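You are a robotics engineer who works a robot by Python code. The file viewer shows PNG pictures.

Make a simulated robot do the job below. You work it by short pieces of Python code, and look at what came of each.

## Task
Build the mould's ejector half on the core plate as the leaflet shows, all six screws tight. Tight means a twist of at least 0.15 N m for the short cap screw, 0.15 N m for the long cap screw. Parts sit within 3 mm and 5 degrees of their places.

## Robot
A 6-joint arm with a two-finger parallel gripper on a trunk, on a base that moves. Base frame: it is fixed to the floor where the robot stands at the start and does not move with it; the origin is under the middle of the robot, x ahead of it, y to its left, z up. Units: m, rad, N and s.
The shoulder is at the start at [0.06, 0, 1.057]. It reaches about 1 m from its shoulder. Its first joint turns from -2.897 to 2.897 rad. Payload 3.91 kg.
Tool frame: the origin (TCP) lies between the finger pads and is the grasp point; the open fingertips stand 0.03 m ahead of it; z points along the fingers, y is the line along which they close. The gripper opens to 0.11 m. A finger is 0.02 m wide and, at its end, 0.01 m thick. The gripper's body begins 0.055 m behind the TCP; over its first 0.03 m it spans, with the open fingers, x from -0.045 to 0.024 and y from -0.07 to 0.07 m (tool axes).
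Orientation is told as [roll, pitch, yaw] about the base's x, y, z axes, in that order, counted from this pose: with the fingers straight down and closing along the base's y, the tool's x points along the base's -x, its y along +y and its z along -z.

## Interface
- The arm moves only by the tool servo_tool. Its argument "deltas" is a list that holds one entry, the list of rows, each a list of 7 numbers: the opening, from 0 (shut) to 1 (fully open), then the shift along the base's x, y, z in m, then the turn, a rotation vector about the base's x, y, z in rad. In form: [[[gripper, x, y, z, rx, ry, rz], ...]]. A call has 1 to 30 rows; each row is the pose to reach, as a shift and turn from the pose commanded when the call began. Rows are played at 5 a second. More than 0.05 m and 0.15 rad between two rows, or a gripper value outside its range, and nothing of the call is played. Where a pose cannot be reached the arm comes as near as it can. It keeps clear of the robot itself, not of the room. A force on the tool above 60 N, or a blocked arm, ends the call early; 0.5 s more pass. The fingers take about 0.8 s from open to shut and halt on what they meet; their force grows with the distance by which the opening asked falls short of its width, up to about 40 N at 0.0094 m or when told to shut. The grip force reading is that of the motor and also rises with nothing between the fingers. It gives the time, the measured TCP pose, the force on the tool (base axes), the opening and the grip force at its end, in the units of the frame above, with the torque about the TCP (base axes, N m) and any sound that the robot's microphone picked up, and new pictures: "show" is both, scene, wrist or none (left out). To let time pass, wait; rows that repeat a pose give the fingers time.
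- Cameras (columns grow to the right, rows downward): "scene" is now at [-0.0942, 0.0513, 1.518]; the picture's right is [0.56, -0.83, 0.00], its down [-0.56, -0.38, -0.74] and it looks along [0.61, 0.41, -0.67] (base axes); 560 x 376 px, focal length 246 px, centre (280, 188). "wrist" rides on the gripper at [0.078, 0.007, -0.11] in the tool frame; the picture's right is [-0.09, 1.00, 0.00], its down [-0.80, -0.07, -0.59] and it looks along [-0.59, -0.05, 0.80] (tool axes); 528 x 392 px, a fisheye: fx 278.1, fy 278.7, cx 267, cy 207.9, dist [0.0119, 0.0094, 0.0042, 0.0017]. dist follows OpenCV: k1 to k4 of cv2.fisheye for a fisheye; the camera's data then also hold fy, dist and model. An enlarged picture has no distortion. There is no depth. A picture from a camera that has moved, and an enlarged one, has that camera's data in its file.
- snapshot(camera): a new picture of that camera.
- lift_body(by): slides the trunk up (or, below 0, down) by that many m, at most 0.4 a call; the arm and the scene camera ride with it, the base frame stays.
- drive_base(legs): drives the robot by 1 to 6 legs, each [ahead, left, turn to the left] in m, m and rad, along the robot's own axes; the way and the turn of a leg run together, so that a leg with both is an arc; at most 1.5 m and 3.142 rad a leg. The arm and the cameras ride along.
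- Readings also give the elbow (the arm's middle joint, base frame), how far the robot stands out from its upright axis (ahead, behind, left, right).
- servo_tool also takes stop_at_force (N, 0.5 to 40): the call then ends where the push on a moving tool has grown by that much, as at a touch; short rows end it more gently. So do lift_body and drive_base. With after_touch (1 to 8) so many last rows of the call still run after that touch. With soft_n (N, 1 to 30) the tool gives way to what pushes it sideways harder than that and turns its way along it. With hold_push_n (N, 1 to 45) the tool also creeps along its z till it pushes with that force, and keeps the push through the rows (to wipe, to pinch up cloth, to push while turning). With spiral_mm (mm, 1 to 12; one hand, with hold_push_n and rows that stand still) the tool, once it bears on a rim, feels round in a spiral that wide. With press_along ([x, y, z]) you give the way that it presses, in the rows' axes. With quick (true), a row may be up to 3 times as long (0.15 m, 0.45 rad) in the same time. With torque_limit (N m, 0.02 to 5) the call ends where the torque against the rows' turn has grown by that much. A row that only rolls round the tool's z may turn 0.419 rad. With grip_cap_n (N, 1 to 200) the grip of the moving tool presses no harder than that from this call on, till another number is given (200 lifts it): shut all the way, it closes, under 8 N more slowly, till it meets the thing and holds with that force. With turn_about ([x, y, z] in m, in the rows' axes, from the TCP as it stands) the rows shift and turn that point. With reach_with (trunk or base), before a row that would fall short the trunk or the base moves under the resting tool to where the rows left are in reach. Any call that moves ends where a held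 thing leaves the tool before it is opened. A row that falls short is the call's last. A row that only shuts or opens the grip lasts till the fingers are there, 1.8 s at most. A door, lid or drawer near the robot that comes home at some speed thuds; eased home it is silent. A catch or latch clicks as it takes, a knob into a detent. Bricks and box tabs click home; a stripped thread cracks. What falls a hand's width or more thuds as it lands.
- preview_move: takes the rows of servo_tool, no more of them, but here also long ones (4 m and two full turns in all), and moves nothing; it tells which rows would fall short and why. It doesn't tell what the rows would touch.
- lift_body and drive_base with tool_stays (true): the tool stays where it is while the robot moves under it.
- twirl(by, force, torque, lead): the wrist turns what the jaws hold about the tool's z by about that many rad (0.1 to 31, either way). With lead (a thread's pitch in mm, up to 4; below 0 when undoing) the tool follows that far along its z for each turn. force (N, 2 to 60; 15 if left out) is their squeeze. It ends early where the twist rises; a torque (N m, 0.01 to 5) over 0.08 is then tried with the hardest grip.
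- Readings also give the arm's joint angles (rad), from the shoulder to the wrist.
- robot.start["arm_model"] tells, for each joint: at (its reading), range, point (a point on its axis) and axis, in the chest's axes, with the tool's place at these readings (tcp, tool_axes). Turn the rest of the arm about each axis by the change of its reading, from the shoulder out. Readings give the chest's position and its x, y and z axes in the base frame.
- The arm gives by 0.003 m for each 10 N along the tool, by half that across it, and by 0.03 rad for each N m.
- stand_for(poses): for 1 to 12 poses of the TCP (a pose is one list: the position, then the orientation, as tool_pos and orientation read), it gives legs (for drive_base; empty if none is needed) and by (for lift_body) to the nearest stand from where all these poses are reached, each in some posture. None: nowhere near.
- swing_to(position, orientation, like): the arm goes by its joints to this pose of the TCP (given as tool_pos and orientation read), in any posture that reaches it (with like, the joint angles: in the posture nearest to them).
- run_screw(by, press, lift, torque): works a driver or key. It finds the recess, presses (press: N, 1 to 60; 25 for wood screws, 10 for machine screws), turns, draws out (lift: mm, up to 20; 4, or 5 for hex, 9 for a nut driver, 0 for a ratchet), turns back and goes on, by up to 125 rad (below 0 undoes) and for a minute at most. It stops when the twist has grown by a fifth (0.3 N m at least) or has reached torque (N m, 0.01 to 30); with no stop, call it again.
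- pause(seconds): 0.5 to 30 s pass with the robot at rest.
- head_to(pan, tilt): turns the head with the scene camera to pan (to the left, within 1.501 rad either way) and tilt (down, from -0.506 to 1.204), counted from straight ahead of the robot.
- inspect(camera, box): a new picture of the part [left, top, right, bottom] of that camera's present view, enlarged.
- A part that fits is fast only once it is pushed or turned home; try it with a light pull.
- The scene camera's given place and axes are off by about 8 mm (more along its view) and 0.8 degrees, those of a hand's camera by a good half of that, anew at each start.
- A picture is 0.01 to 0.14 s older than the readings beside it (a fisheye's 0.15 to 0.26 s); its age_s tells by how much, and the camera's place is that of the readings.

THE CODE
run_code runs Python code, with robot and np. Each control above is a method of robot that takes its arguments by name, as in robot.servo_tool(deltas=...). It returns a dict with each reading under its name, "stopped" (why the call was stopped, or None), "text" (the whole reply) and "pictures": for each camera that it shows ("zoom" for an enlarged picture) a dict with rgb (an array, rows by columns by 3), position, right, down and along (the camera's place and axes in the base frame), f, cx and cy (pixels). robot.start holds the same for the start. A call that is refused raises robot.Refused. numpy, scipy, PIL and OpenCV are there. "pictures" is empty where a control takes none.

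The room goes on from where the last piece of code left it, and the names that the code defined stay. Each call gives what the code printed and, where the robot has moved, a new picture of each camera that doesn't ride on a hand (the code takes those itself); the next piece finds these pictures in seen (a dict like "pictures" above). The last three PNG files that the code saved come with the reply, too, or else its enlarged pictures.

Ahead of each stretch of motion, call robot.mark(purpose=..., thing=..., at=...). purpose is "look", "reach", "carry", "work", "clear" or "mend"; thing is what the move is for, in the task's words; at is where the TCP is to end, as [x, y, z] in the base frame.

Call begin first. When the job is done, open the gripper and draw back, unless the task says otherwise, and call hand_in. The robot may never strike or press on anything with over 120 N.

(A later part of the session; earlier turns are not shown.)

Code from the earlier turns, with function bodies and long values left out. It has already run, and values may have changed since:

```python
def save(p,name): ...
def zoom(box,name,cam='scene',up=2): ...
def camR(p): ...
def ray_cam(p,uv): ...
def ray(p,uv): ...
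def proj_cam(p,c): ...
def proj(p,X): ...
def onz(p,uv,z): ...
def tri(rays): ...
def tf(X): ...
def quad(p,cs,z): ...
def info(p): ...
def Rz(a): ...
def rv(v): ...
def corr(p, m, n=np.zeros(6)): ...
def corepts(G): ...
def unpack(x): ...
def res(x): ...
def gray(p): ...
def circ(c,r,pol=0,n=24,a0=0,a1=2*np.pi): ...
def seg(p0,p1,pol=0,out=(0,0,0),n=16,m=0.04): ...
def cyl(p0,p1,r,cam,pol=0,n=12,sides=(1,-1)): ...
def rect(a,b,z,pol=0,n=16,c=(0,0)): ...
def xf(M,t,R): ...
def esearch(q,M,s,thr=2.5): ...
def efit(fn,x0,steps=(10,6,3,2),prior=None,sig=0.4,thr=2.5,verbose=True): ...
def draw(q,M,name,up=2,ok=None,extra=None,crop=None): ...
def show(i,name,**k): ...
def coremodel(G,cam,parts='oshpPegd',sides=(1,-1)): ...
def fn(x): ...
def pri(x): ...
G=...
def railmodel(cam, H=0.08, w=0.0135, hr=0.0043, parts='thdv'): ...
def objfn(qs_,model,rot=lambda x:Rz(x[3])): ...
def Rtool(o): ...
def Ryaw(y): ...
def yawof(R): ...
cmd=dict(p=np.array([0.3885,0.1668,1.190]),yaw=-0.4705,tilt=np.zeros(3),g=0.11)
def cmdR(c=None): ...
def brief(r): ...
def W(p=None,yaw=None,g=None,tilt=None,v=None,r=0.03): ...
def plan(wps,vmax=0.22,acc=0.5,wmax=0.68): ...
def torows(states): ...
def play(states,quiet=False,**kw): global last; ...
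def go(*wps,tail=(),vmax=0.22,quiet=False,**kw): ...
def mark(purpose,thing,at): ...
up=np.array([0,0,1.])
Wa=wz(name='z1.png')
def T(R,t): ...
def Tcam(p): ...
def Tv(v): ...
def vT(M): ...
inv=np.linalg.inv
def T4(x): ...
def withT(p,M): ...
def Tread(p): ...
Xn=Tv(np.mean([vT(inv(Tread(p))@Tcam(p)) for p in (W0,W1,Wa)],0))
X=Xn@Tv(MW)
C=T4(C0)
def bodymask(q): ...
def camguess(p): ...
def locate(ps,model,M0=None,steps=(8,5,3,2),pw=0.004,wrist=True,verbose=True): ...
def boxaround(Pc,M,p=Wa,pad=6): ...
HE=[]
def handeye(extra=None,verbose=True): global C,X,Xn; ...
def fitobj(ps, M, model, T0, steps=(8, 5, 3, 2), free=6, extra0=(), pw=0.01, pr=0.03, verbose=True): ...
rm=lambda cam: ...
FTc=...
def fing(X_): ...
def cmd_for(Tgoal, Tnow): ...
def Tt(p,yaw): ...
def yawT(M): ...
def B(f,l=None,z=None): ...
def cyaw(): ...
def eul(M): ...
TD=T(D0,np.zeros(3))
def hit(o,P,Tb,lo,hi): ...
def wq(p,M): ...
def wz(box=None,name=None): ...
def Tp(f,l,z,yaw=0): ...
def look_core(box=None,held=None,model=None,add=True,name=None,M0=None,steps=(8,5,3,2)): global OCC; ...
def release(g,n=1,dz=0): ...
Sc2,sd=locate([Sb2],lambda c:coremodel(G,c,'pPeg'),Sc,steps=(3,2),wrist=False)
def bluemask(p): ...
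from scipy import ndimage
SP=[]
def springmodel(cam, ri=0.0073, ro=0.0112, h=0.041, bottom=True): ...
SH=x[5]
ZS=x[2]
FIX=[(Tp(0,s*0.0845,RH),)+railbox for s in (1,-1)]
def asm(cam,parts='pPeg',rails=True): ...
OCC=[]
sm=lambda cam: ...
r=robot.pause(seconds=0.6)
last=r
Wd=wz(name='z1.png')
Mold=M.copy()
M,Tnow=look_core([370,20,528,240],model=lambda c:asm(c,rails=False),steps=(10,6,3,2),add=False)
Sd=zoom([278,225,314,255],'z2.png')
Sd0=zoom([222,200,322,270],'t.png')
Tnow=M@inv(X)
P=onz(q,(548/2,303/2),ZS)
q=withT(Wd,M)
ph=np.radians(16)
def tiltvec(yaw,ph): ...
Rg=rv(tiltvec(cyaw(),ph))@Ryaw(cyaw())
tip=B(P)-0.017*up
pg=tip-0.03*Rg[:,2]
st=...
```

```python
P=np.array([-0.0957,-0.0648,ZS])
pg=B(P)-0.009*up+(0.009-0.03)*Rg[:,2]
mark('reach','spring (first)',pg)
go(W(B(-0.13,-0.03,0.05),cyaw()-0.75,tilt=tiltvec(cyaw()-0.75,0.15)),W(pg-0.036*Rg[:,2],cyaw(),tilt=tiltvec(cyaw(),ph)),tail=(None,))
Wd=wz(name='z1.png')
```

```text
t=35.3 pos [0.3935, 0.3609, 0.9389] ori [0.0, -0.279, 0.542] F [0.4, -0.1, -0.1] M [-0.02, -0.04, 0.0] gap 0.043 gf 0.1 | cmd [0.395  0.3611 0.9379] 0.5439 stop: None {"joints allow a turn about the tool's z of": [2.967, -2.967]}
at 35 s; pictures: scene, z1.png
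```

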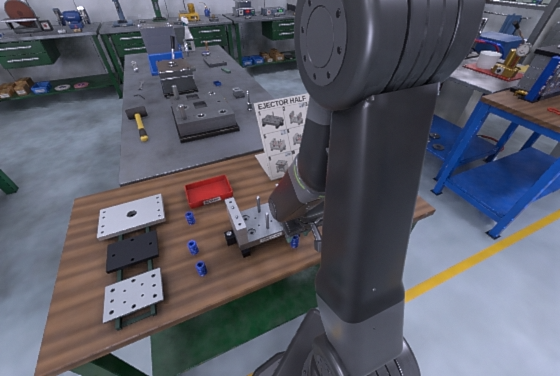

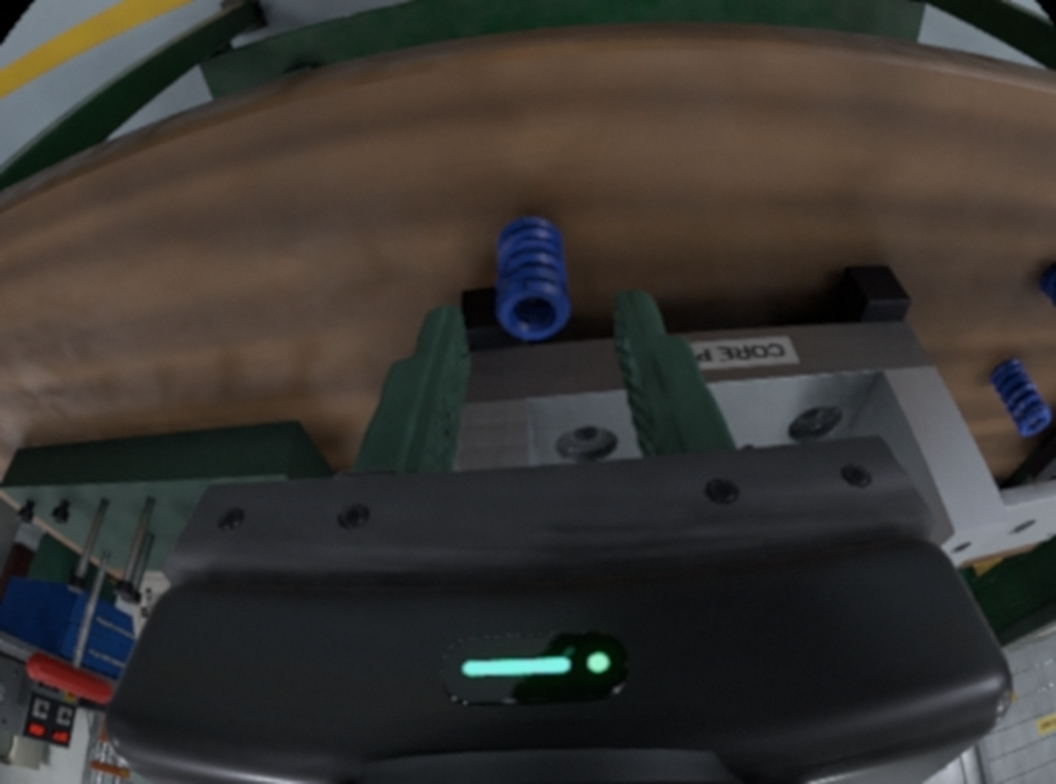

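```python
def fitobj(ps,M,model,T0,steps=(8,5,3,2),free=6,extra0=(),pw=0.01,pr=0.03,pyaw=0.05,verbose=True,sig=0.4,thr=2.5):
    qs_=[wq(p,M) if 'tool' in p else withT(p,M) for p in ps]
    def pose(x): return T0@Tv(x[:6])
    def fn(x):
        P=pose(x);cam=(inv(P)@M)[:3,3];return [(q,xf(model(cam,*x[6:]),P[:3,3],P[:3,:3])) for q in qs_]
    w=np.r_[np.ones(3)*pw,[pr,pr] if free==6 else [1e-5,1e-5],pyaw]
    x=efit(fn,np.r_[np.zeros(6),extra0],steps=steps,prior=lambda x:x[:6]/w,verbose=verbose,sig=sig,thr=thr);fitobj.x=x[6:]
    return pose(x)
def boxfor(Pts,M,pad=8):
    uv=proj(withT(Wa,M),np.atleast_2d(Pts)[:,:3]);lo=uv.min(0)-pad;hi=uv.max(0)+pad
    return [max(lo[0],0),max(lo[1],0),min(hi[0],528),min(hi[1],392)]
def find_spring(P,M,name=None,zsd=0.00005):
    global OCC
    OCC=[];p0=wz();a=bluemask(p0);lab,n=ndimage.label(ndimage.binary_fill_holes(ndimage.binary_closing(a,iterations=2)))
    q=withT(p0,M);exp=proj(q,P-SH/2*up);best=None
    for i in range(1,n+1):
        ys,xs=np.nonzero(lab==i)
        if len(ys)>150:
            c=np.array([xs.mean()+.5,ys.mean()+.5])
            if best is None or np.linalg.norm(c-exp)<np.linalg.norm(best-exp):best=c
    P1=onz(q,best,P[2]-SH/2+0.002);P1[2]=P[2]
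    ws=wz(boxfor(xf(sm(M[:3,3]-P1),P1,np.eye(3)),M,25))
    S=fitobj([ws],M,sm,T(np.eye(3),P1),free=4,steps=(14,8,4,3),pw=np.array([0.01,0.01,zsd]),pyaw=1e-4,sig=0.8)
    if name:show(0,name)
    print('  spring',S[:3,3],'moved',(S[:3,3]-P).round(4));return S[:3,3]
M=camguess(Wd);Pn=find_spring(P,M,'z1.png');Tnow=M@inv(X)
Rc=C[:3,:3].T@Rg
Tg=T(Rc,Pn-0.009*up+(0.009-0.03)*Rc[:,2]);p,yw,tl=cmd_for(Tg,Tnow);print(p-pg,yw,tl)
go(W(p-0.02*Rg[:,2]),W(p,g=0.034),tail=(0.018,0.018),vmax=0.1)
Ws=wz([215,110,325,230],'z2.png')
```

```text
fit n=67/72 inl=41 med=0.71px
  spring [-0.0952 -0.0662 -0.008 ] moved [ 0.0005 -0.0014  0.    ]
[ 0.0032 -0.001  -0.0007] 0.5456702869692633 [ 0.1454 -0.2378 -0.    ]
t=37.4 pos [0.4074, 0.3661, 0.9033] ori [-0.002, -0.274, 0.543] F [0.4, 0.2, 0.3] M [-0.04, 0.01, 0.01] gap 0.0238 gf 23.7 | cmd [0.4067 0.3653 0.9026] 0.5439 stop: None {'mean force': [-0.04, 0.36, -0.16], "joints allow a turn about the tool's z of": [3.142, -2.967]}
at 37 s; pictures: scene, z1.png, z2.png
```

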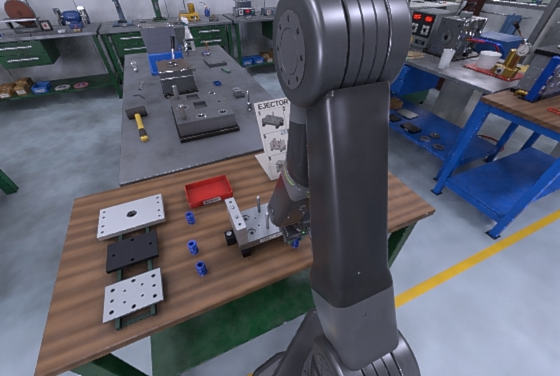

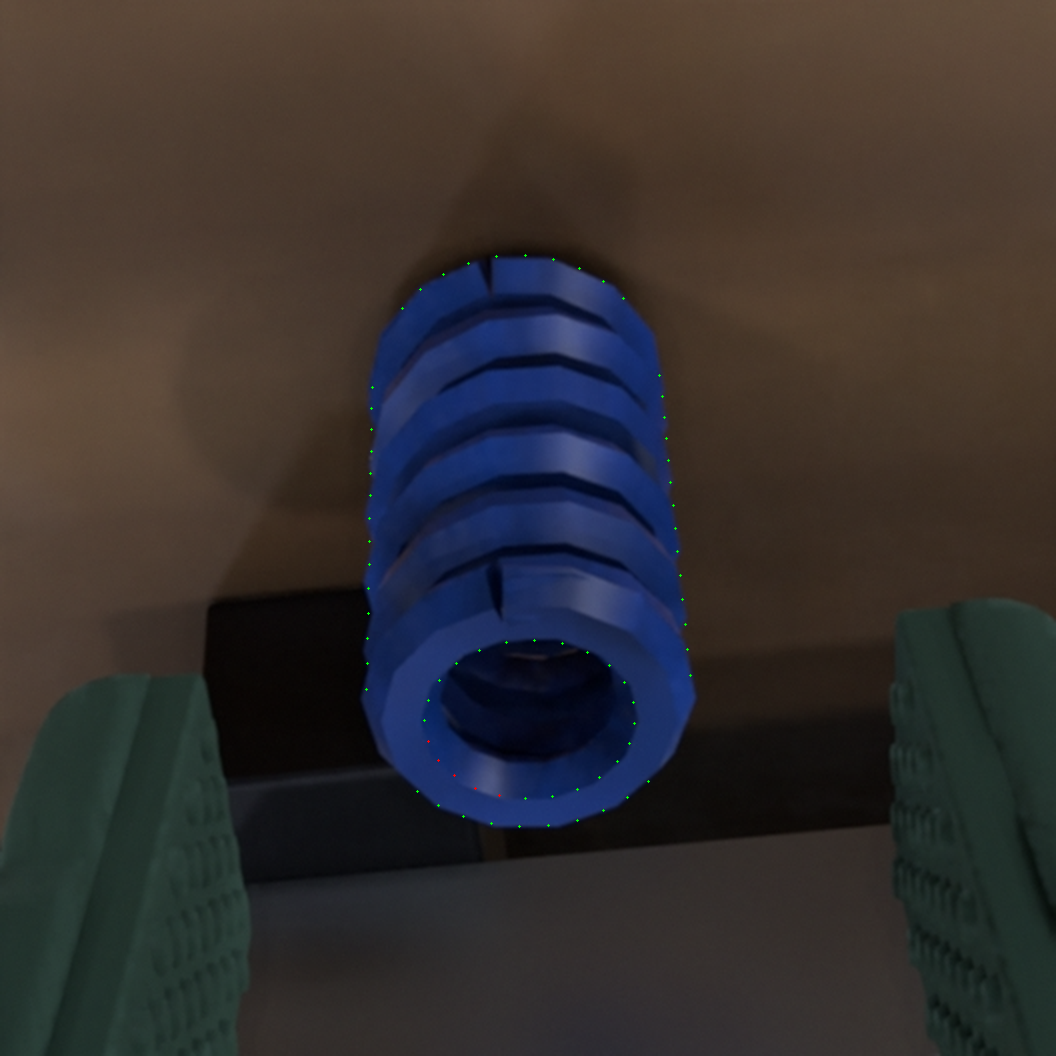

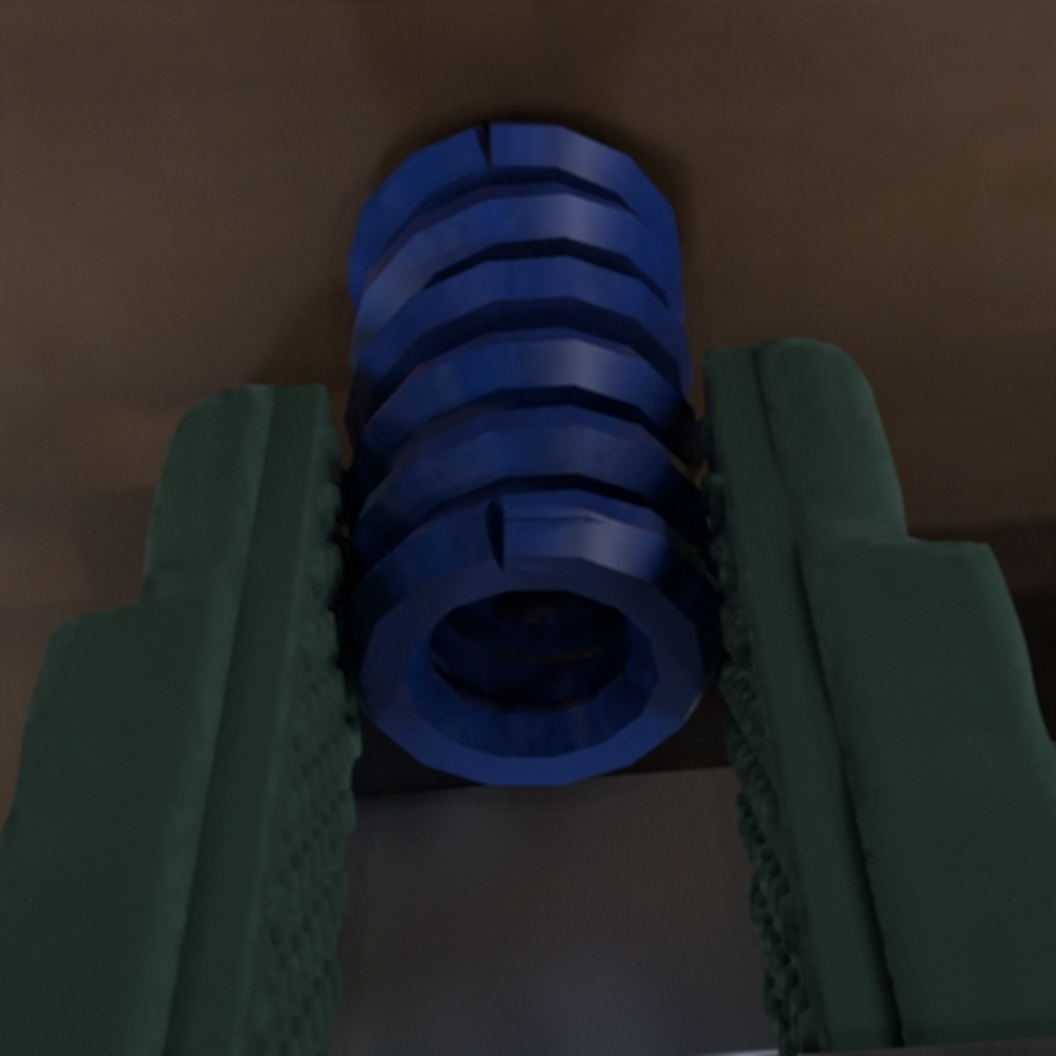

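```python
OCC=[]
def wq_nomask(p): 
    q={k:v for k,v in p.items() if k!='tool'};return q
def inhand_spring(H0,name=None,free=4,zsd=0.00005):
    ws=wq_nomask(wz(boxfor(xf(sm((inv(H0)@X)[:3,3]),H0[:3,3],H0[:3,:3]),X,14)))
    def mdl(cam):
        m=sm(cam);return np.vstack([m[:24],m[24+9:24+14],m[38+9:38+14],m[52:]])
    H=fitobj([ws],X,mdl,H0,free=free,steps=(12,8,4,3),pw=np.array([0.003,0.003,zsd]),pr=0.01,pyaw=1e-4,sig=0.8,thr=1.5)
    if name:show(0,name)
    return H
M=camguess(Ws);H0=X@inv(M)@T(np.eye(3),Pn)
Hs=inhand_spring(H0,'z2.png');print(Hs[:3,3],H0[:3,3])
yp=cyaw()-np.pi/2;tp=tiltvec(yp,ph);Rp=rv(tp)@Ryaw(yp)
def tcp_for(Pc,R,Hp): return B(Pc)-R@Hp
goal=np.array([-0.03,-0.05,SH-0.006])
mark('carry','spring (first)',tcp_for(goal,Rp,Hs[:3,3]))
ym=cyaw()-0.7
go(W(cmd['p']+0.045*up+C[:3,:3]@[-0.012,0,0],r=0.03),W(B(-0.122,-0.05,0.078),ym,tilt=tiltvec(ym,ph)),W(tcp_for([-0.10,-0.048,0.07],Rp,Hs[:3,3]),yp,tilt=tp,r=0.015),W(tcp_for(goal+0.026*up,Rp,Hs[:3,3]),r=0.012),W(tcp_for(goal+0.011*up,Rp,Hs[:3,3])),tail=(None,),vmax=0.18)
Wd=wz(name='z1.png')
```

```text
fit n=52/54 inl=19 med=0.95px
[-0.0023  0.      0.0118] [-0.0005  0.0004  0.0114]
t=41.3 pos [0.4534, 0.421, 0.9587] ori [-0.004, -0.282, -1.022] F [0.2, 0.4, -0.8] M [0.03, 0.03, -0.02] gap 0.0238 gf 23.7 | cmd [0.4541 0.4206 0.959 ] -1.0269 stop: None {"joints allow a turn about the tool's z of": [0.873, -4.887]}
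at 41 s; pictures: scene, z2.png, z1.png
```

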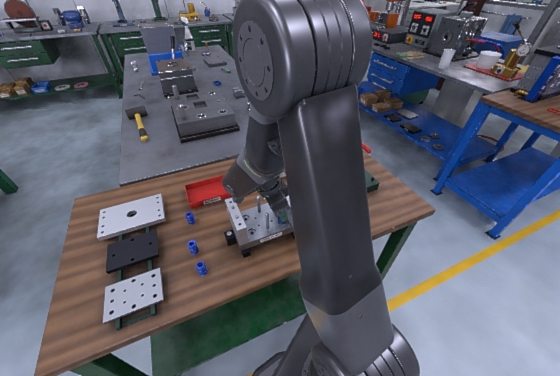

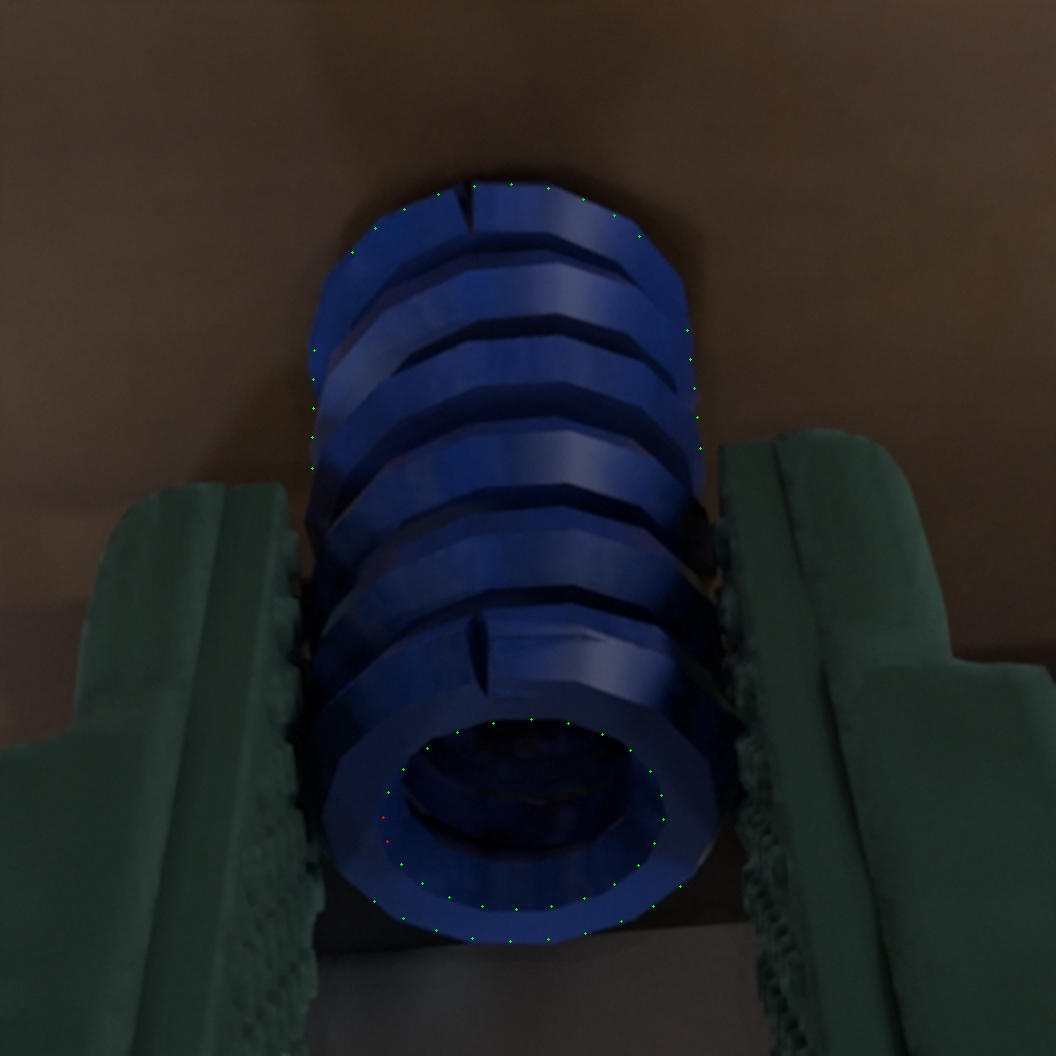

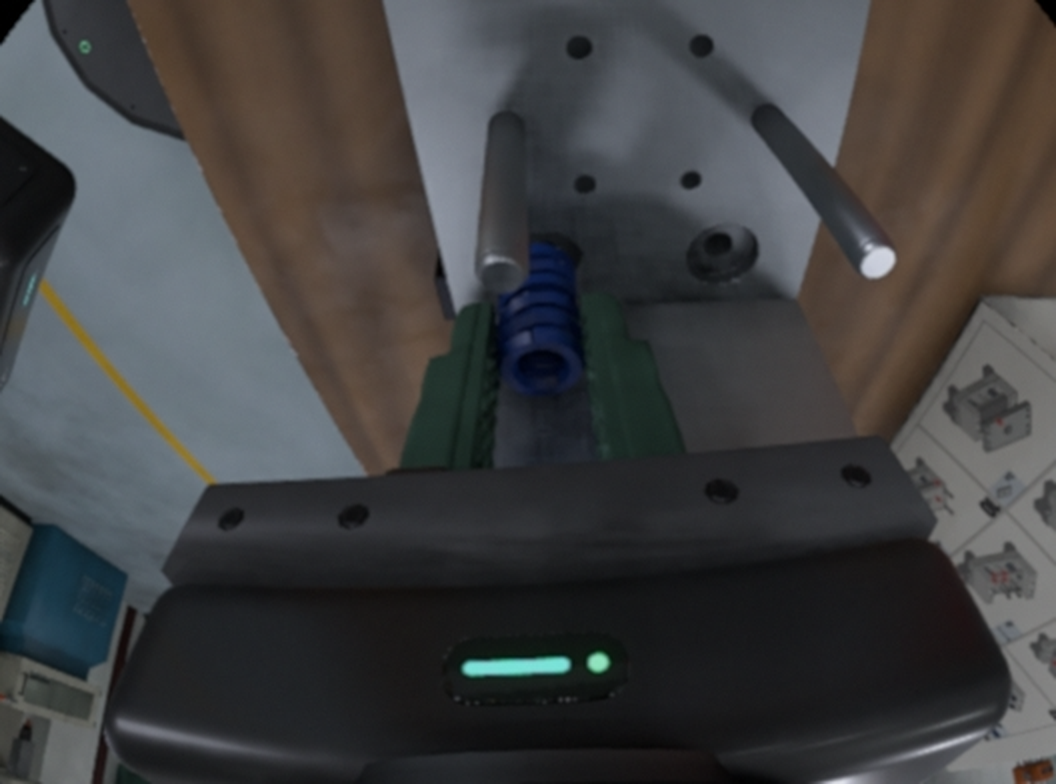

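```python
sprbox=((-0.0125,-0.0125,-0.045),(0.0125,0.0125,0.001))
M,Tnow=look_core([185,0,455,160],(Hs,sprbox),model=lambda c:asm(c,rails=False),name='z1.png',steps=(10,6,3,2))
Hs2=inhand_spring(Hs,'z2.png');print(Hs2[:3,3]-Hs[:3,3])
S=Tnow@Hs;print('spring',eul(S),'foot',(S@[0,0,-SH,1])[:3])
```

```text
fit n=239/304 inl=190 med=0.27px
  tool in core [-0.0328 -0.0434  0.0581 -0.0032 -0.2837 -1.5685] sd 0.00012 vs readings [-0.0021  0.0002 -0.0004]
  fit n=43/54 inl=18 med=0.95px
[ 0.0001  0.     -0.0001]
spring [-0.0327 -0.0489  0.0474 -0.0009 -0.01   -1.5678] foot [-0.0328 -0.0494  0.0042]
at 41 s; pictures: z1.png, z2.png
```

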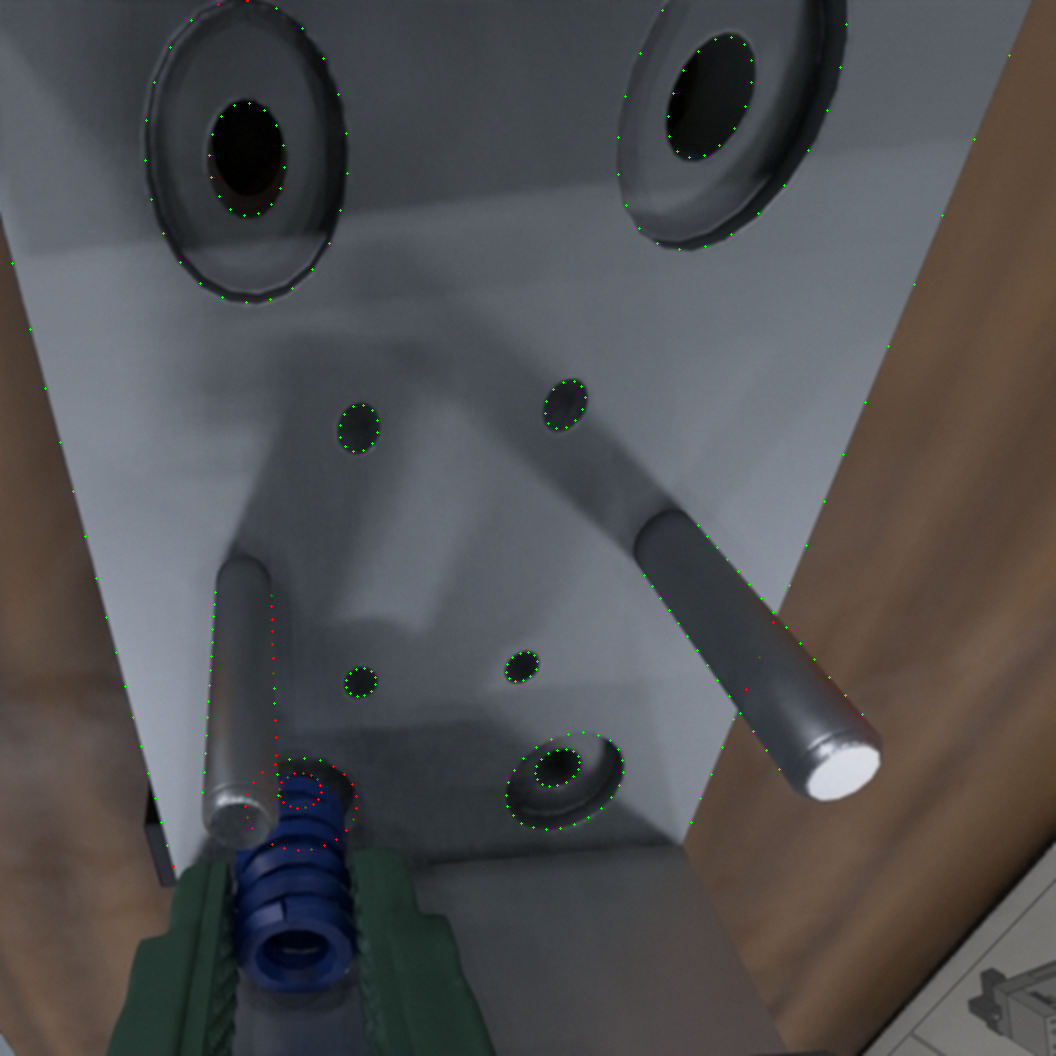

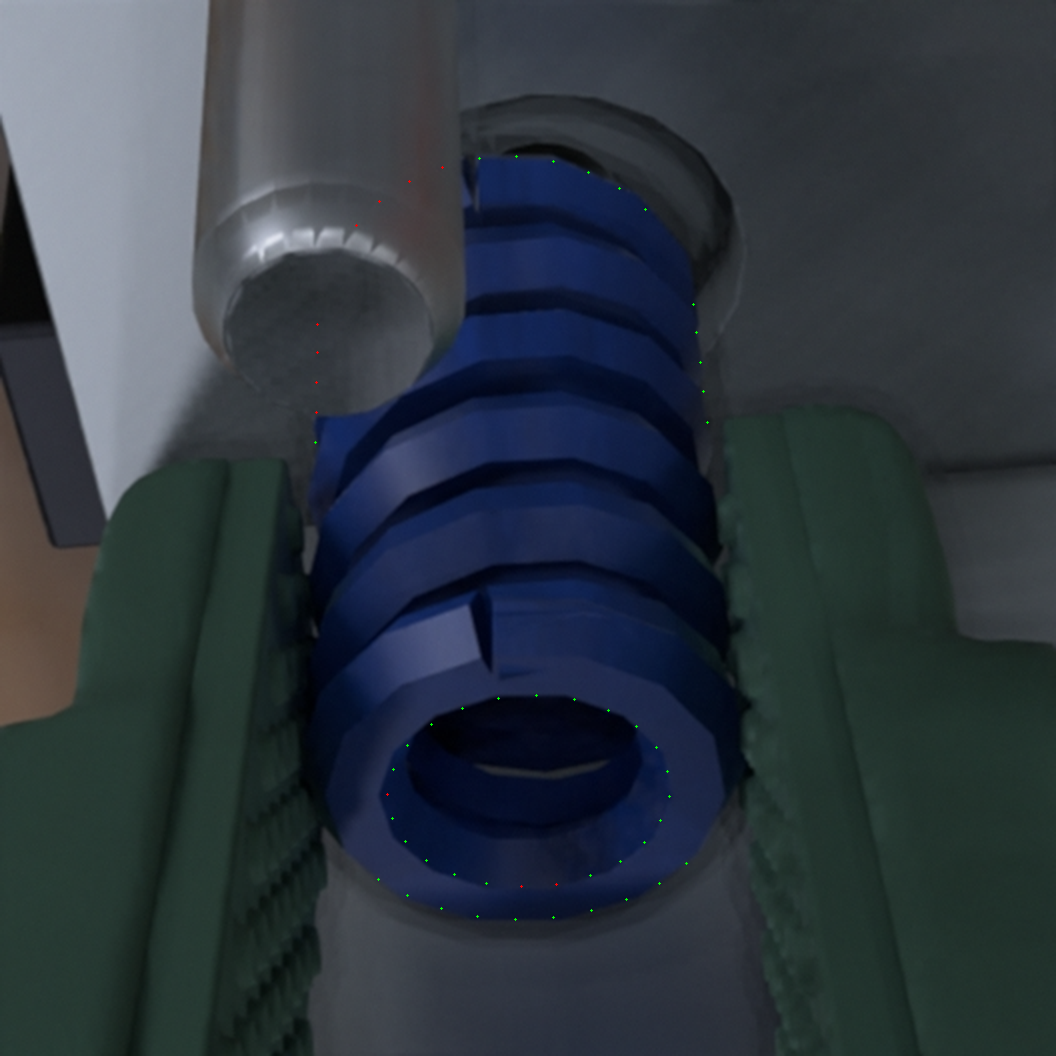

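```python
Hs_cam=inv(X)@Hs
def fing(X_):
    P=np.array([(X_@np.r_[c_,1])[:3] for c_ in FTc])
    return np.array([P[:,0].mean()/0.002,P[:,1].mean()/0.0002,(P[:,2].mean()-0.03)/0.0005,(P[0,0]-P[1,0])/0.0002])
handeye(fing);print(fing(X))
def heres():
    for p,M_,sd in HE:
        Tt_=M_@inv(X);a=(inv(C)@Tread(p))[:3,3]-Tt_[:3,3];b=(inv(C)@Tcam(p)@inv(Xn))[:3,3]-Tt_[:3,3]
        c_=(inv(C)@np.r_[p['cmd']['p'],1])[:3]-Tt_[:3,3] if 'cmd' in p else a*0
        print(eul(Tt_@TD).round(3),(a*1e3).round(1),(b*1e3).round(1),(c_*1e3).round(1))
heres()
Hs=X@Hs_cam;Tnow=M@inv(X);foot=(Tnow@Hs@[0,0,-SH,1])[:3]
d=C[:3,:3]@np.r_[goal[:2]-foot[:2],0];print(d)
go(W(cmd['p']+d-0.002*up),tail=(None,),vmax=0.03)
M,Tnow=look_core([185,0,455,160],(Hs,sprbox),model=lambda c:asm(c,rails=False),steps=(6,3,2));foot=(Tnow@Hs@[0,0,-SH,1])[:3];print(foot)
```

```text
C [0.4574 0.4742 0.9002 0.5432] [0.0003 0.0003 0.0005 0.0012] 
X [ 0.0763  0.0046 -0.1146 -0.486  -0.5274  1.6032] [0.0002 0.0004 0.0004 0.0005 0.0008 0.001 ] rms 1.1708796273530773
[ 0.175  -0.5157  0.1823 -0.1794]
[-0.273 -0.302  0.289 -0.001 -0.    -0.543] [-0.6  0.3 -0. ] [1.3 0.7 1.7] [-0.  0. -0.]
[-0.216 -0.225  0.289 -0.002 -0.001 -1.014] [-1.7 -1.8  1. ] [-2.  -3.2 -0.1] [-0. -0.  0.]
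[-0.092 -0.212  0.074 -0.006 -0.003 -0.024] [-0.6  0.1  1.4] [-1.  -0.3  1.3] [-0.  -1.3  0.7]
[-0.003  0.086  0.085  0.009  0.005  0.002] [-0.2  0.5 -0.9] [ 0.2  0.2 -1.2] [ 0.6 -1.6 -1.1]
[-0.002  0.084  0.074  0.004 -0.001  0.002] [-0.6 -0.1 -1.6] [-0.8  1.7 -0.2] [ 0.4 -1.2 -1.1]
[-0.002 -0.083  0.086  0.001  0.004 -0.   ] [ 0.5 -1.3 -0.5] [-0.2  0.4 -0. ] [ 0.2 -1.1 -0.3]
[-0.001 -0.085  0.076  0.001  0.005 -0.001] [ 1.5  0.2 -0.4] [ 0.7  0.4 -0.5] [ 0.9 -0.5 -0.8]
[-0.138  0.008  0.041 -0.002 -0.001 -1.567] [1.3 0.  0. ] [-0.4  1.6  0.1] [ 2.3 -1.1  1. ]
[-0.033 -0.043  0.058 -0.004 -0.284 -1.567] [ 1.7 -0.4  0.5] [1.3 0.3 0. ] [ 2.1 -1.1  0.8]
[0.0027 0.0009 0.    ]
t=42.0 pos [0.4559, 0.4214, 0.9566] ori [-0.004, -0.282, -1.022] F [-0.2, 0.3, -0.6] M [0.0, -0.02, -0.02] gap 0.0238 gf 23.7 | cmd [0.4568 0.4215 0.957 ] -1.0269 stop: None {"joints allow a turn about the tool's z of": [0.873, -4.887]}
  fit n=238/304 inl=187 med=0.25px
  tool in core [-0.0291 -0.0439  0.0564 -0.0042 -0.2832 -1.5667] sd 0.00011 vs readings [-0.0006  0.0001 -0.0003]
[-0.0293 -0.0501  0.0026]
at 42 s; pictures: scene, 142_zoom.png
```

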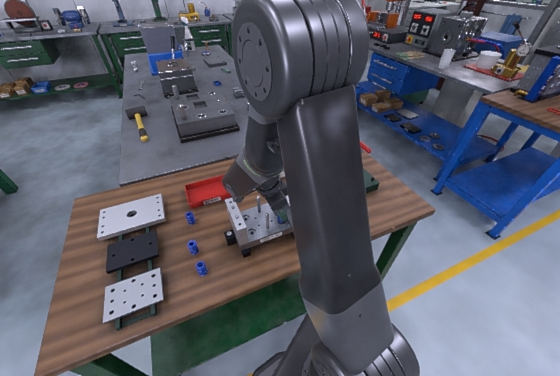

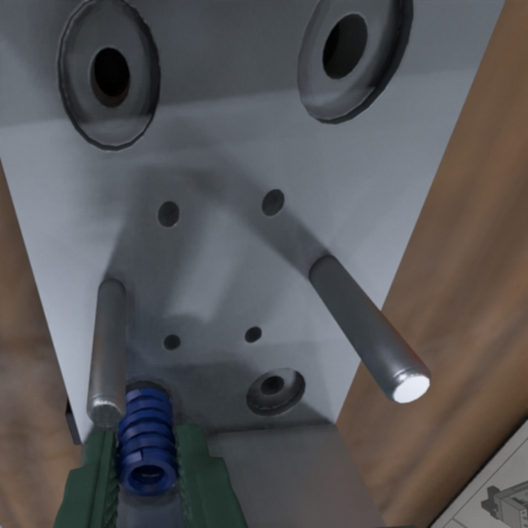

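```python
HE=HE[2:]
d=C[:3,:3]@np.r_[-0.0004,0,0]
go(W(cmd['p']+d-0.0078*up),vmax=0.02,stop_at_force=6,tail=(None,))
M,Tnow=look_core([185,0,455,170],(Hs,sprbox),model=lambda c:asm(c,rails=False),steps=(6,3,2),add=False)
Hs2=inhand_spring(Hs,'z2.png');print(Hs2[:3,3]-Hs[:3,3]);print('top',(Tnow@Hs2)[:3,3])
```

```text
t=43.3 pos [0.4546, 0.4215, 0.9492] ori [-0.004, -0.28, -1.022] F [-0.5, 0.5, 0.7] M [-0.03, 0.01, 0.0] gap 0.0238 gf 24.1 | cmd [0.4565 0.4213 0.9492] -1.0269 stop: None {"joints allow a turn about the tool's z of": [0.873, -4.887]}
  fit n=232/304 inl=182 med=0.20px
  tool in core [-0.0293 -0.0439  0.048  -0.0049 -0.2826 -1.5668] sd 0.0001 vs readings [ 0.0005 -0.0005 -0.0014]
  fit n=27/54 inl=17 med=0.46px
[ 0.0001 -0.     -0.0001]
top [-0.0294 -0.0496  0.0375]
at 43 s; pictures: scene, z2.png
```

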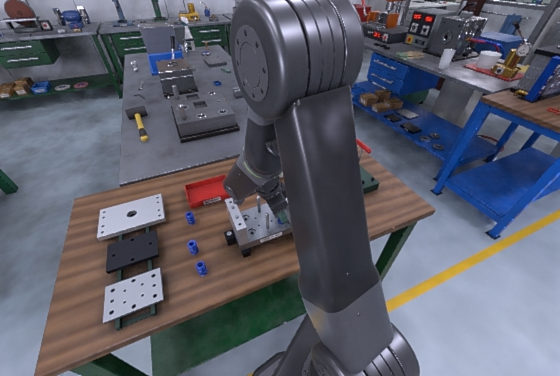

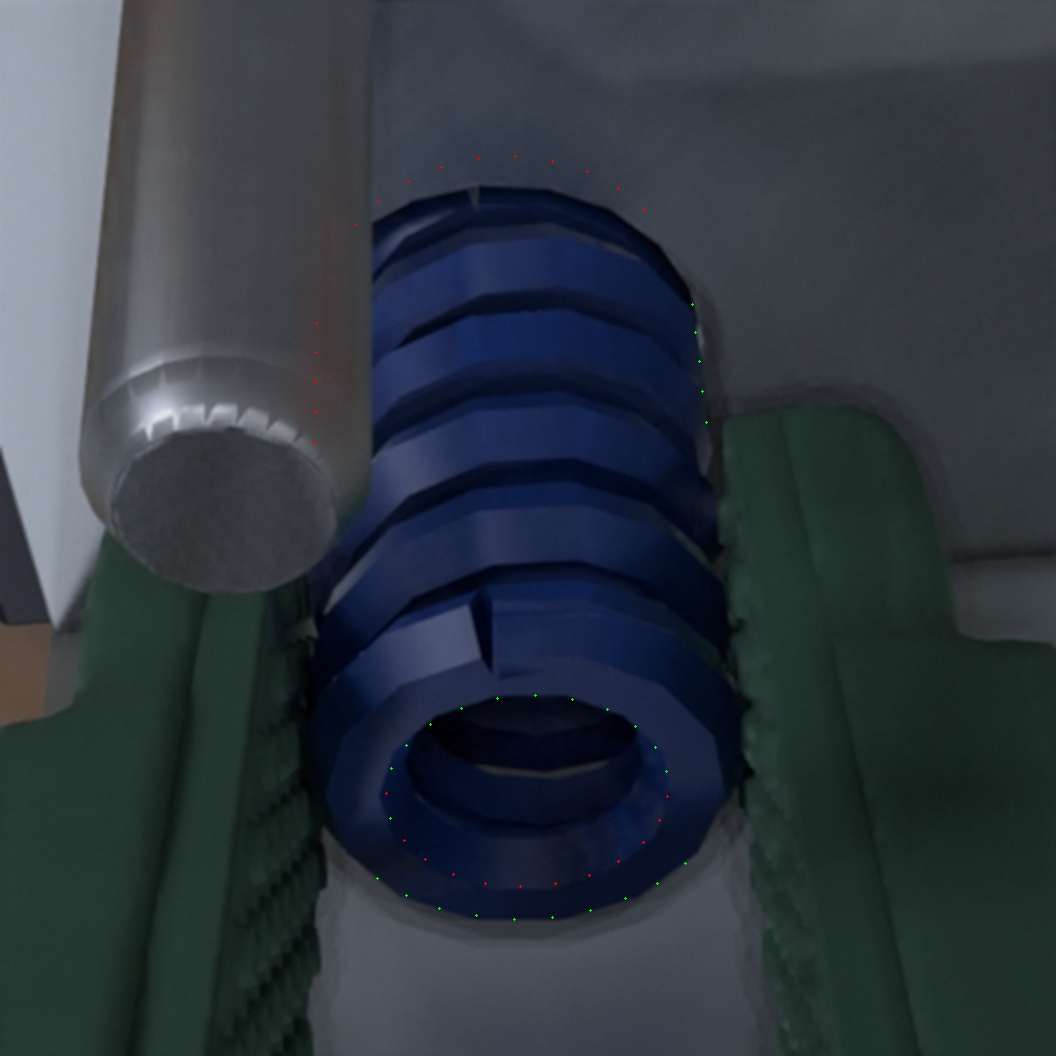

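```python
def approach_spring(i,yawc,frm,label):
    mark('clear','spring',B(frm[0],frm[1],0.135))
    release(0.034)
    P=SP[i];mark('reach',label,B(P)+0.012*up)
    yw=cyaw()+yawc
    far=abs(yw-cmd['yaw'])>1
    go(W(cmd['p']+0.045*up,r=0.02),W(B(frm[0],frm[1]+0.005,0.14),tilt=np.zeros(3),r=0.025),W(B(P[0],P[1]-0.025,0.135),yw,0.042,r=0.04),W(B(P)+0.048*up),tail=(None,))
    p0=wz();M=camguess(p0);Pn=find_spring(P,M,'z1.png');return M,Pn
M,Pn=approach_spring(2,-np.pi/2,(-0.03,-0.045),'spring (second)')
```

```text
t=47.9 pos [0.2833, 0.6231, 0.9405] ori [0.003, -0.004, -1.029] F [-0.5, 0.1, 0.2] M [0.0, 0.0, 0.03] gap 0.0417 gf 0.0 | cmd [0.2865 0.6233 0.9402] -1.0276 stop: None {"joints allow a turn about the tool's z of": [0.698, -5.236]}
  fit n=66/72 inl=21 med=1.49px
  spring [-0.0707  0.2155 -0.008 ] moved [-0.0014 -0.0004  0.    ]
at 48 s; pictures: scene, z1.png
```

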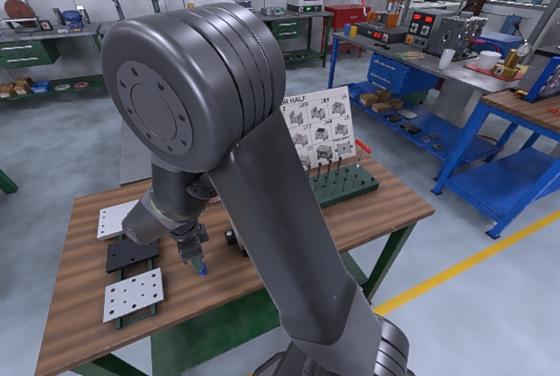

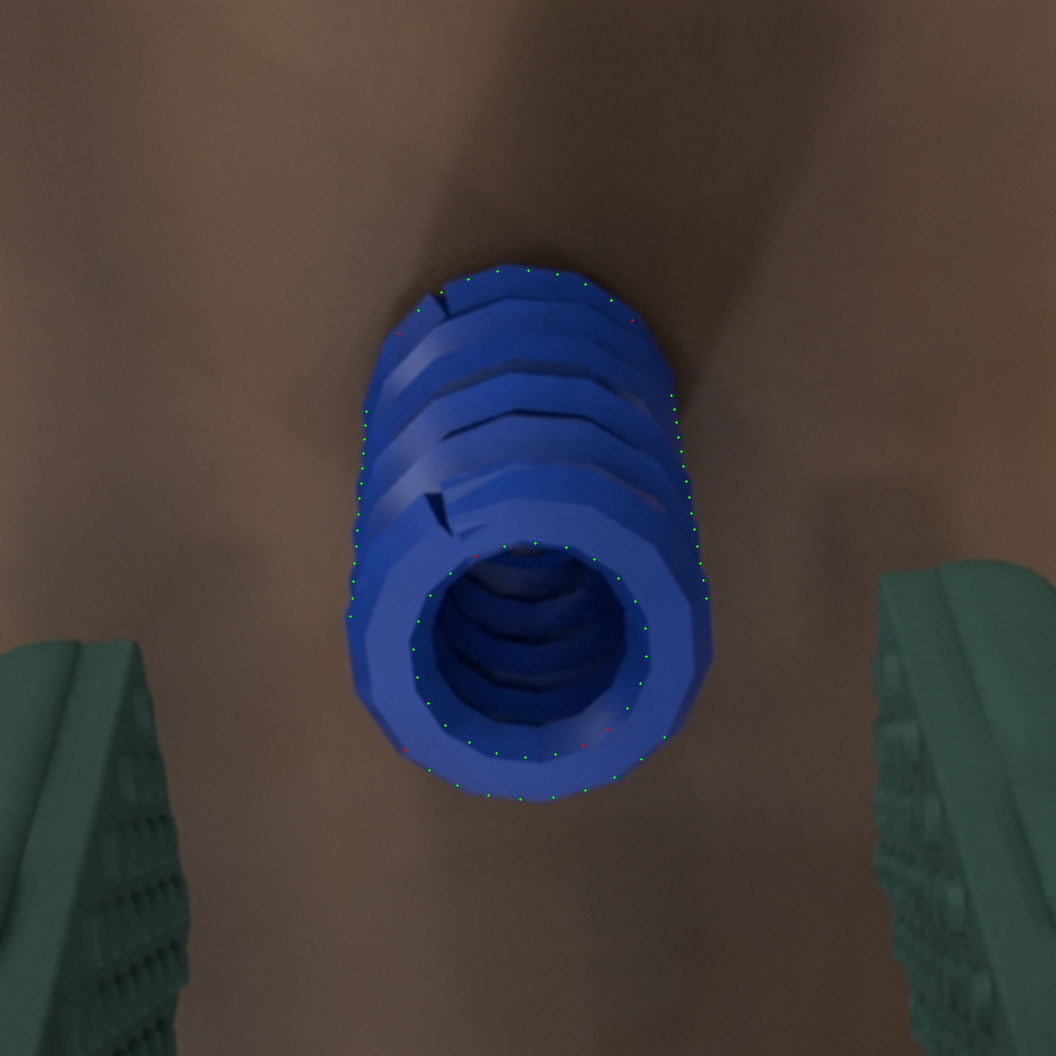

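```python
def grip_spring(M,Pn):
    Tnow=M@inv(X);p,yw,tl=cmd_for(Tt(Pn+0.012*up,cmd['yaw']-cyaw()),Tnow)
    go(W(p+0.02*up),W(p,g=0.034),tail=(0.018,0.018),vmax=0.1)
    assert 0.0225<last['finger_gap']<0.025
    M=camguess(wz());H0=X@inv(M)@T(np.eye(3),Pn);H0[:3,3]=[0,0,0.012]
    Hs=inhand_spring(H0,'z2.png',zsd=0.002);print('  in hand',Hs[:3,3]);return Hs
def carry_spring(Hs,pocket,label,bias=(0,0)):
    goal=np.array([pocket[0],pocket[1],SH-0.006]);R=cmdR();b=np.r_[bias,0]
    mark('carry',label,tcp_for(goal,R,Hs[:3,3]))
    c0=(inv(C)@np.r_[cmd['p'],1])[:3]
    go(W(B(c0[0],c0[1]-0.01,0.16),r=0.045),W(tcp_for(np.r_[goal[:2],0.146]+b,R,Hs[:3,3]),r=0.028),W(tcp_for(goal+0.0105*up+b,R,Hs[:3,3])),tail=(None,))
    return goal
def check_spring(Hs,goal,box,name='z1.png'):
    M,Tnow=look_core(box,(Hs,sprbox),model=lambda c:asm(c,rails=False),name=name,steps=(10,6,3,2))
    foot=(Tnow@Hs@[0,0,-SH,1])[:3];print('  foot',foot,'off',foot[:2]-goal[:2]);return M,foot
Pn=find_spring(Pn,M,zsd=0.002)
Hs=grip_spring(M,Pn)
goal=carry_spring(Hs,(0.03,-0.05),'spring (second)',bias=(0.001,0))
FIX.append((Tp(-0.03,-0.05,0.038),)+sprbox)
M,foot=check_spring(Hs,goal,[90,0,340,190])
```

```text
fit n=69/72 inl=40 med=0.57px
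  spring [-0.0706  0.2168 -0.0051] moved [0.     0.0013 0.0029]
t=49.8 pos [0.2869, 0.6229, 0.9076] ori [0.002, 0.0, -1.031] F [-0.1, 0.3, 0.2] M [0.04, -0.04, 0.0] gap 0.0236 gf 23.0 | cmd [0.2874 0.6234 0.9067] -1.0276 stop: None {'mean force': [0.03, -0.11, 0.47], "joints allow a turn about the tool's z of": [0.698, -5.236]}
  fit n=45/54 inl=17 med=1.06px
  in hand [ 0.0003 -0.0003  0.0145]
t=54.1 pos [0.5096, 0.4491, 0.9616] ori [0.002, 0.002, -1.031] F [-0.5, -0.1, 0.1] M [0.05, -0.02, -0.01] gap 0.0236 gf 22.9 | cmd [0.5101 0.4473 0.9624] -1.0276 stop: None {"joints allow a turn about the tool's z of": [1.396, -4.538]}
  fit n=226/304 inl=182 med=0.27px
  tool in core [ 0.0318 -0.05    0.0607  0.0017  0.0009 -1.5746] sd 0.00011 vs readings [ 0.0005 -0.0012 -0.001 ]
  foot [ 0.0315 -0.0497  0.0031] off [0.0015 0.0003]
at 54 s; pictures: scene, z2.png, z1.png
```

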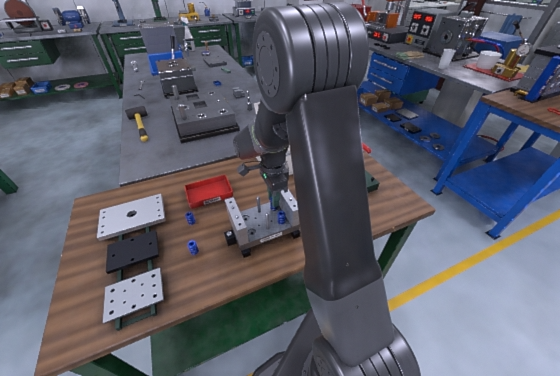

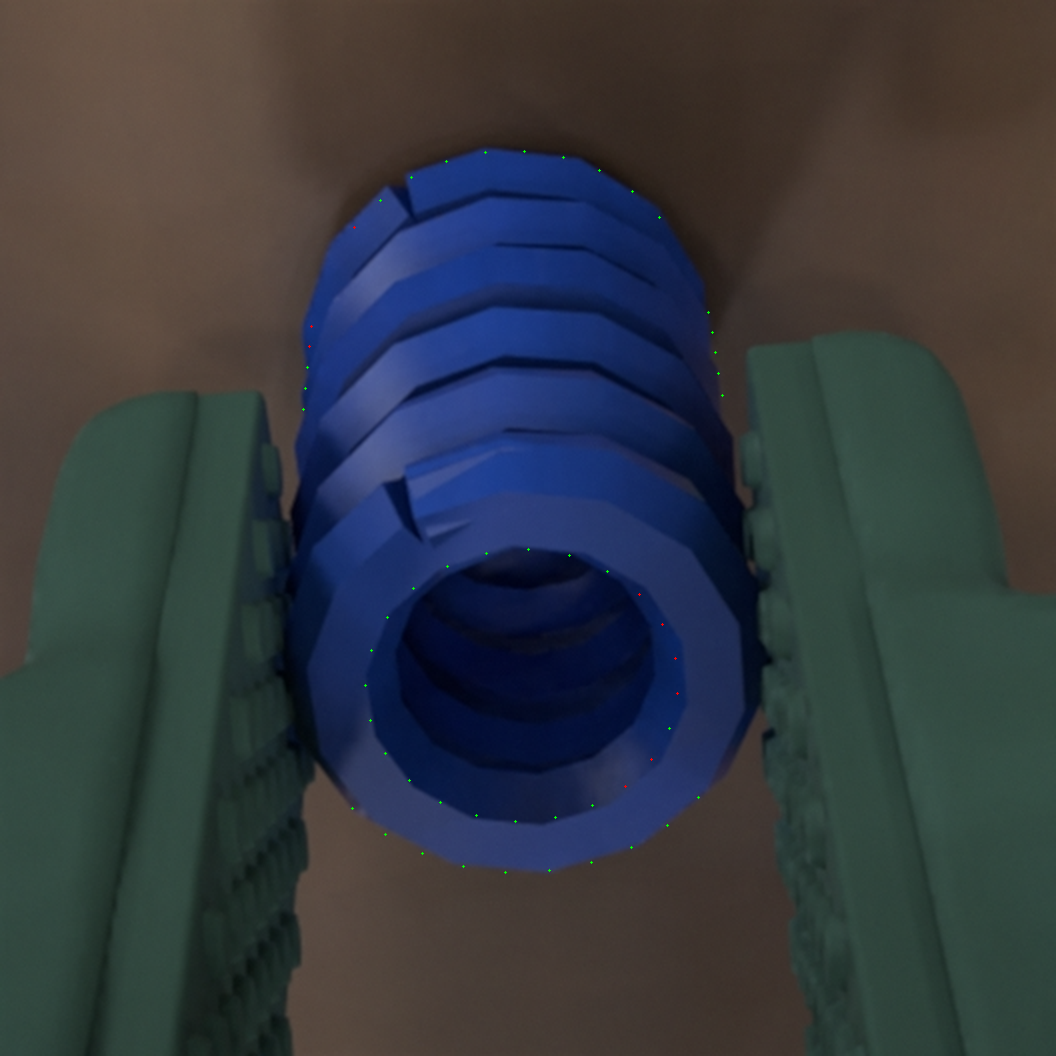

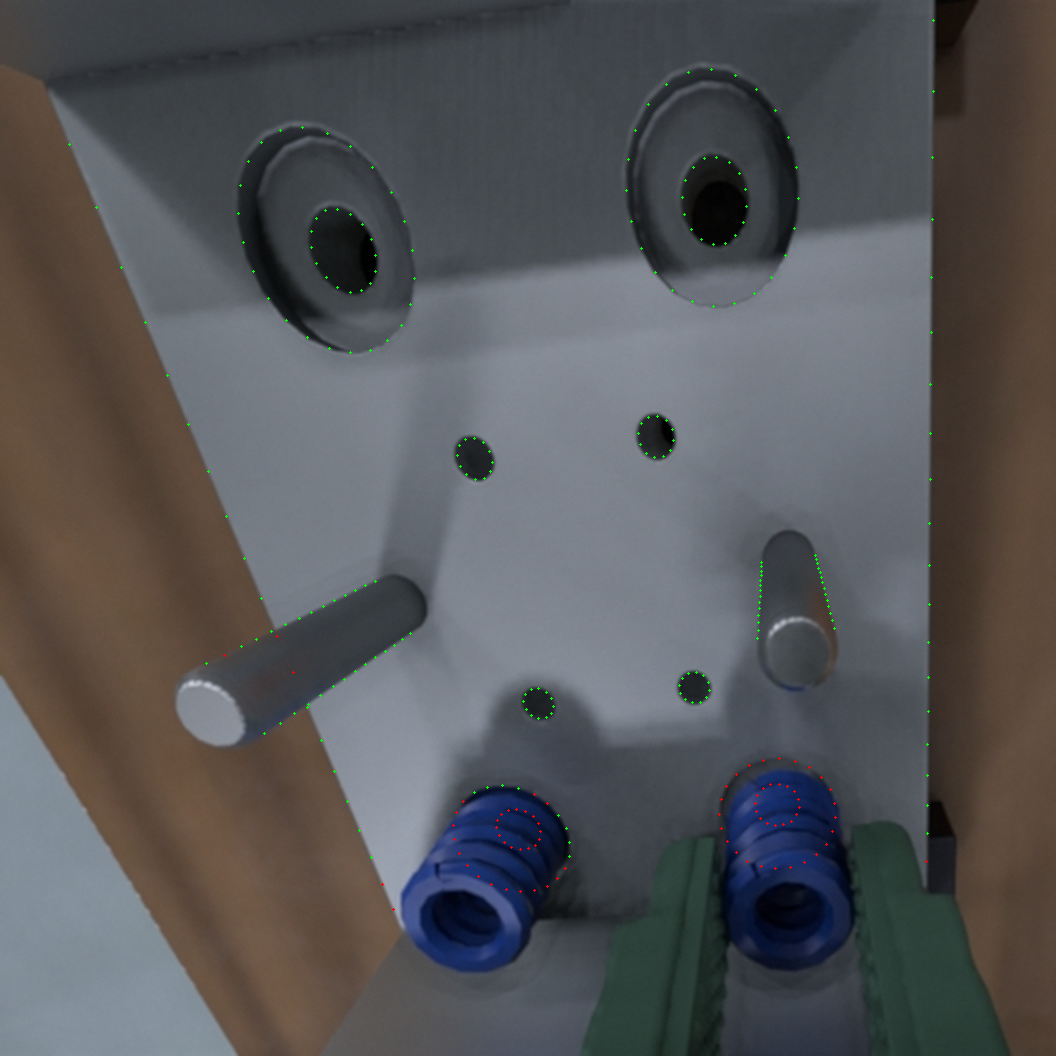

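```python
def seat_spring(Hs,goal,foot,box):
    d=C[:3,:3]@np.r_[goal[:2]-foot[:2],0];dz=foot[2]+0.0062
    go(W(cmd['p']+d-0.001*up,r=0),W(cmd['p']+d-dz*up),vmax=0.02,stop_at_force=6)
    M,Tnow=look_core(box,(Hs,sprbox),model=lambda c:asm(c,rails=False),steps=(8,5,3,2),add=False)
    Hs2=inhand_spring(Hs,'z2.png');print('  slip',Hs2[:3,3]-Hs[:3,3],'top',(Tnow@Hs2)[:3,3]);return (Tnow@Hs2)[:3,3]
top=seat_spring(Hs,goal,foot,[90,0,340,190])
```

```text
t=55.1 pos [0.5088, 0.4472, 0.9531] ori [0.004, 0.002, -1.031] F [1.7, 0.8, 1.8] M [0.02, -0.06, 0.0] gap 0.0236 gf 23.3 | cmd [0.5089 0.4463 0.9531] -1.0276 stop: None {"joints allow a turn about the tool's z of": [1.396, -4.538]}
  fit n=227/304 inl=177 med=0.28px
  tool in core [ 0.0296 -0.0505  0.0528  0.0039  0.0009 -1.5745] sd 0.0001 vs readings [-0.0005 -0.0007  0.0002]
  fit n=36/54 inl=15 med=1.00px
  slip [0.0001 0.     0.    ] top [ 0.0294 -0.0502  0.0383]
at 55 s; pictures: scene, z2.png
```

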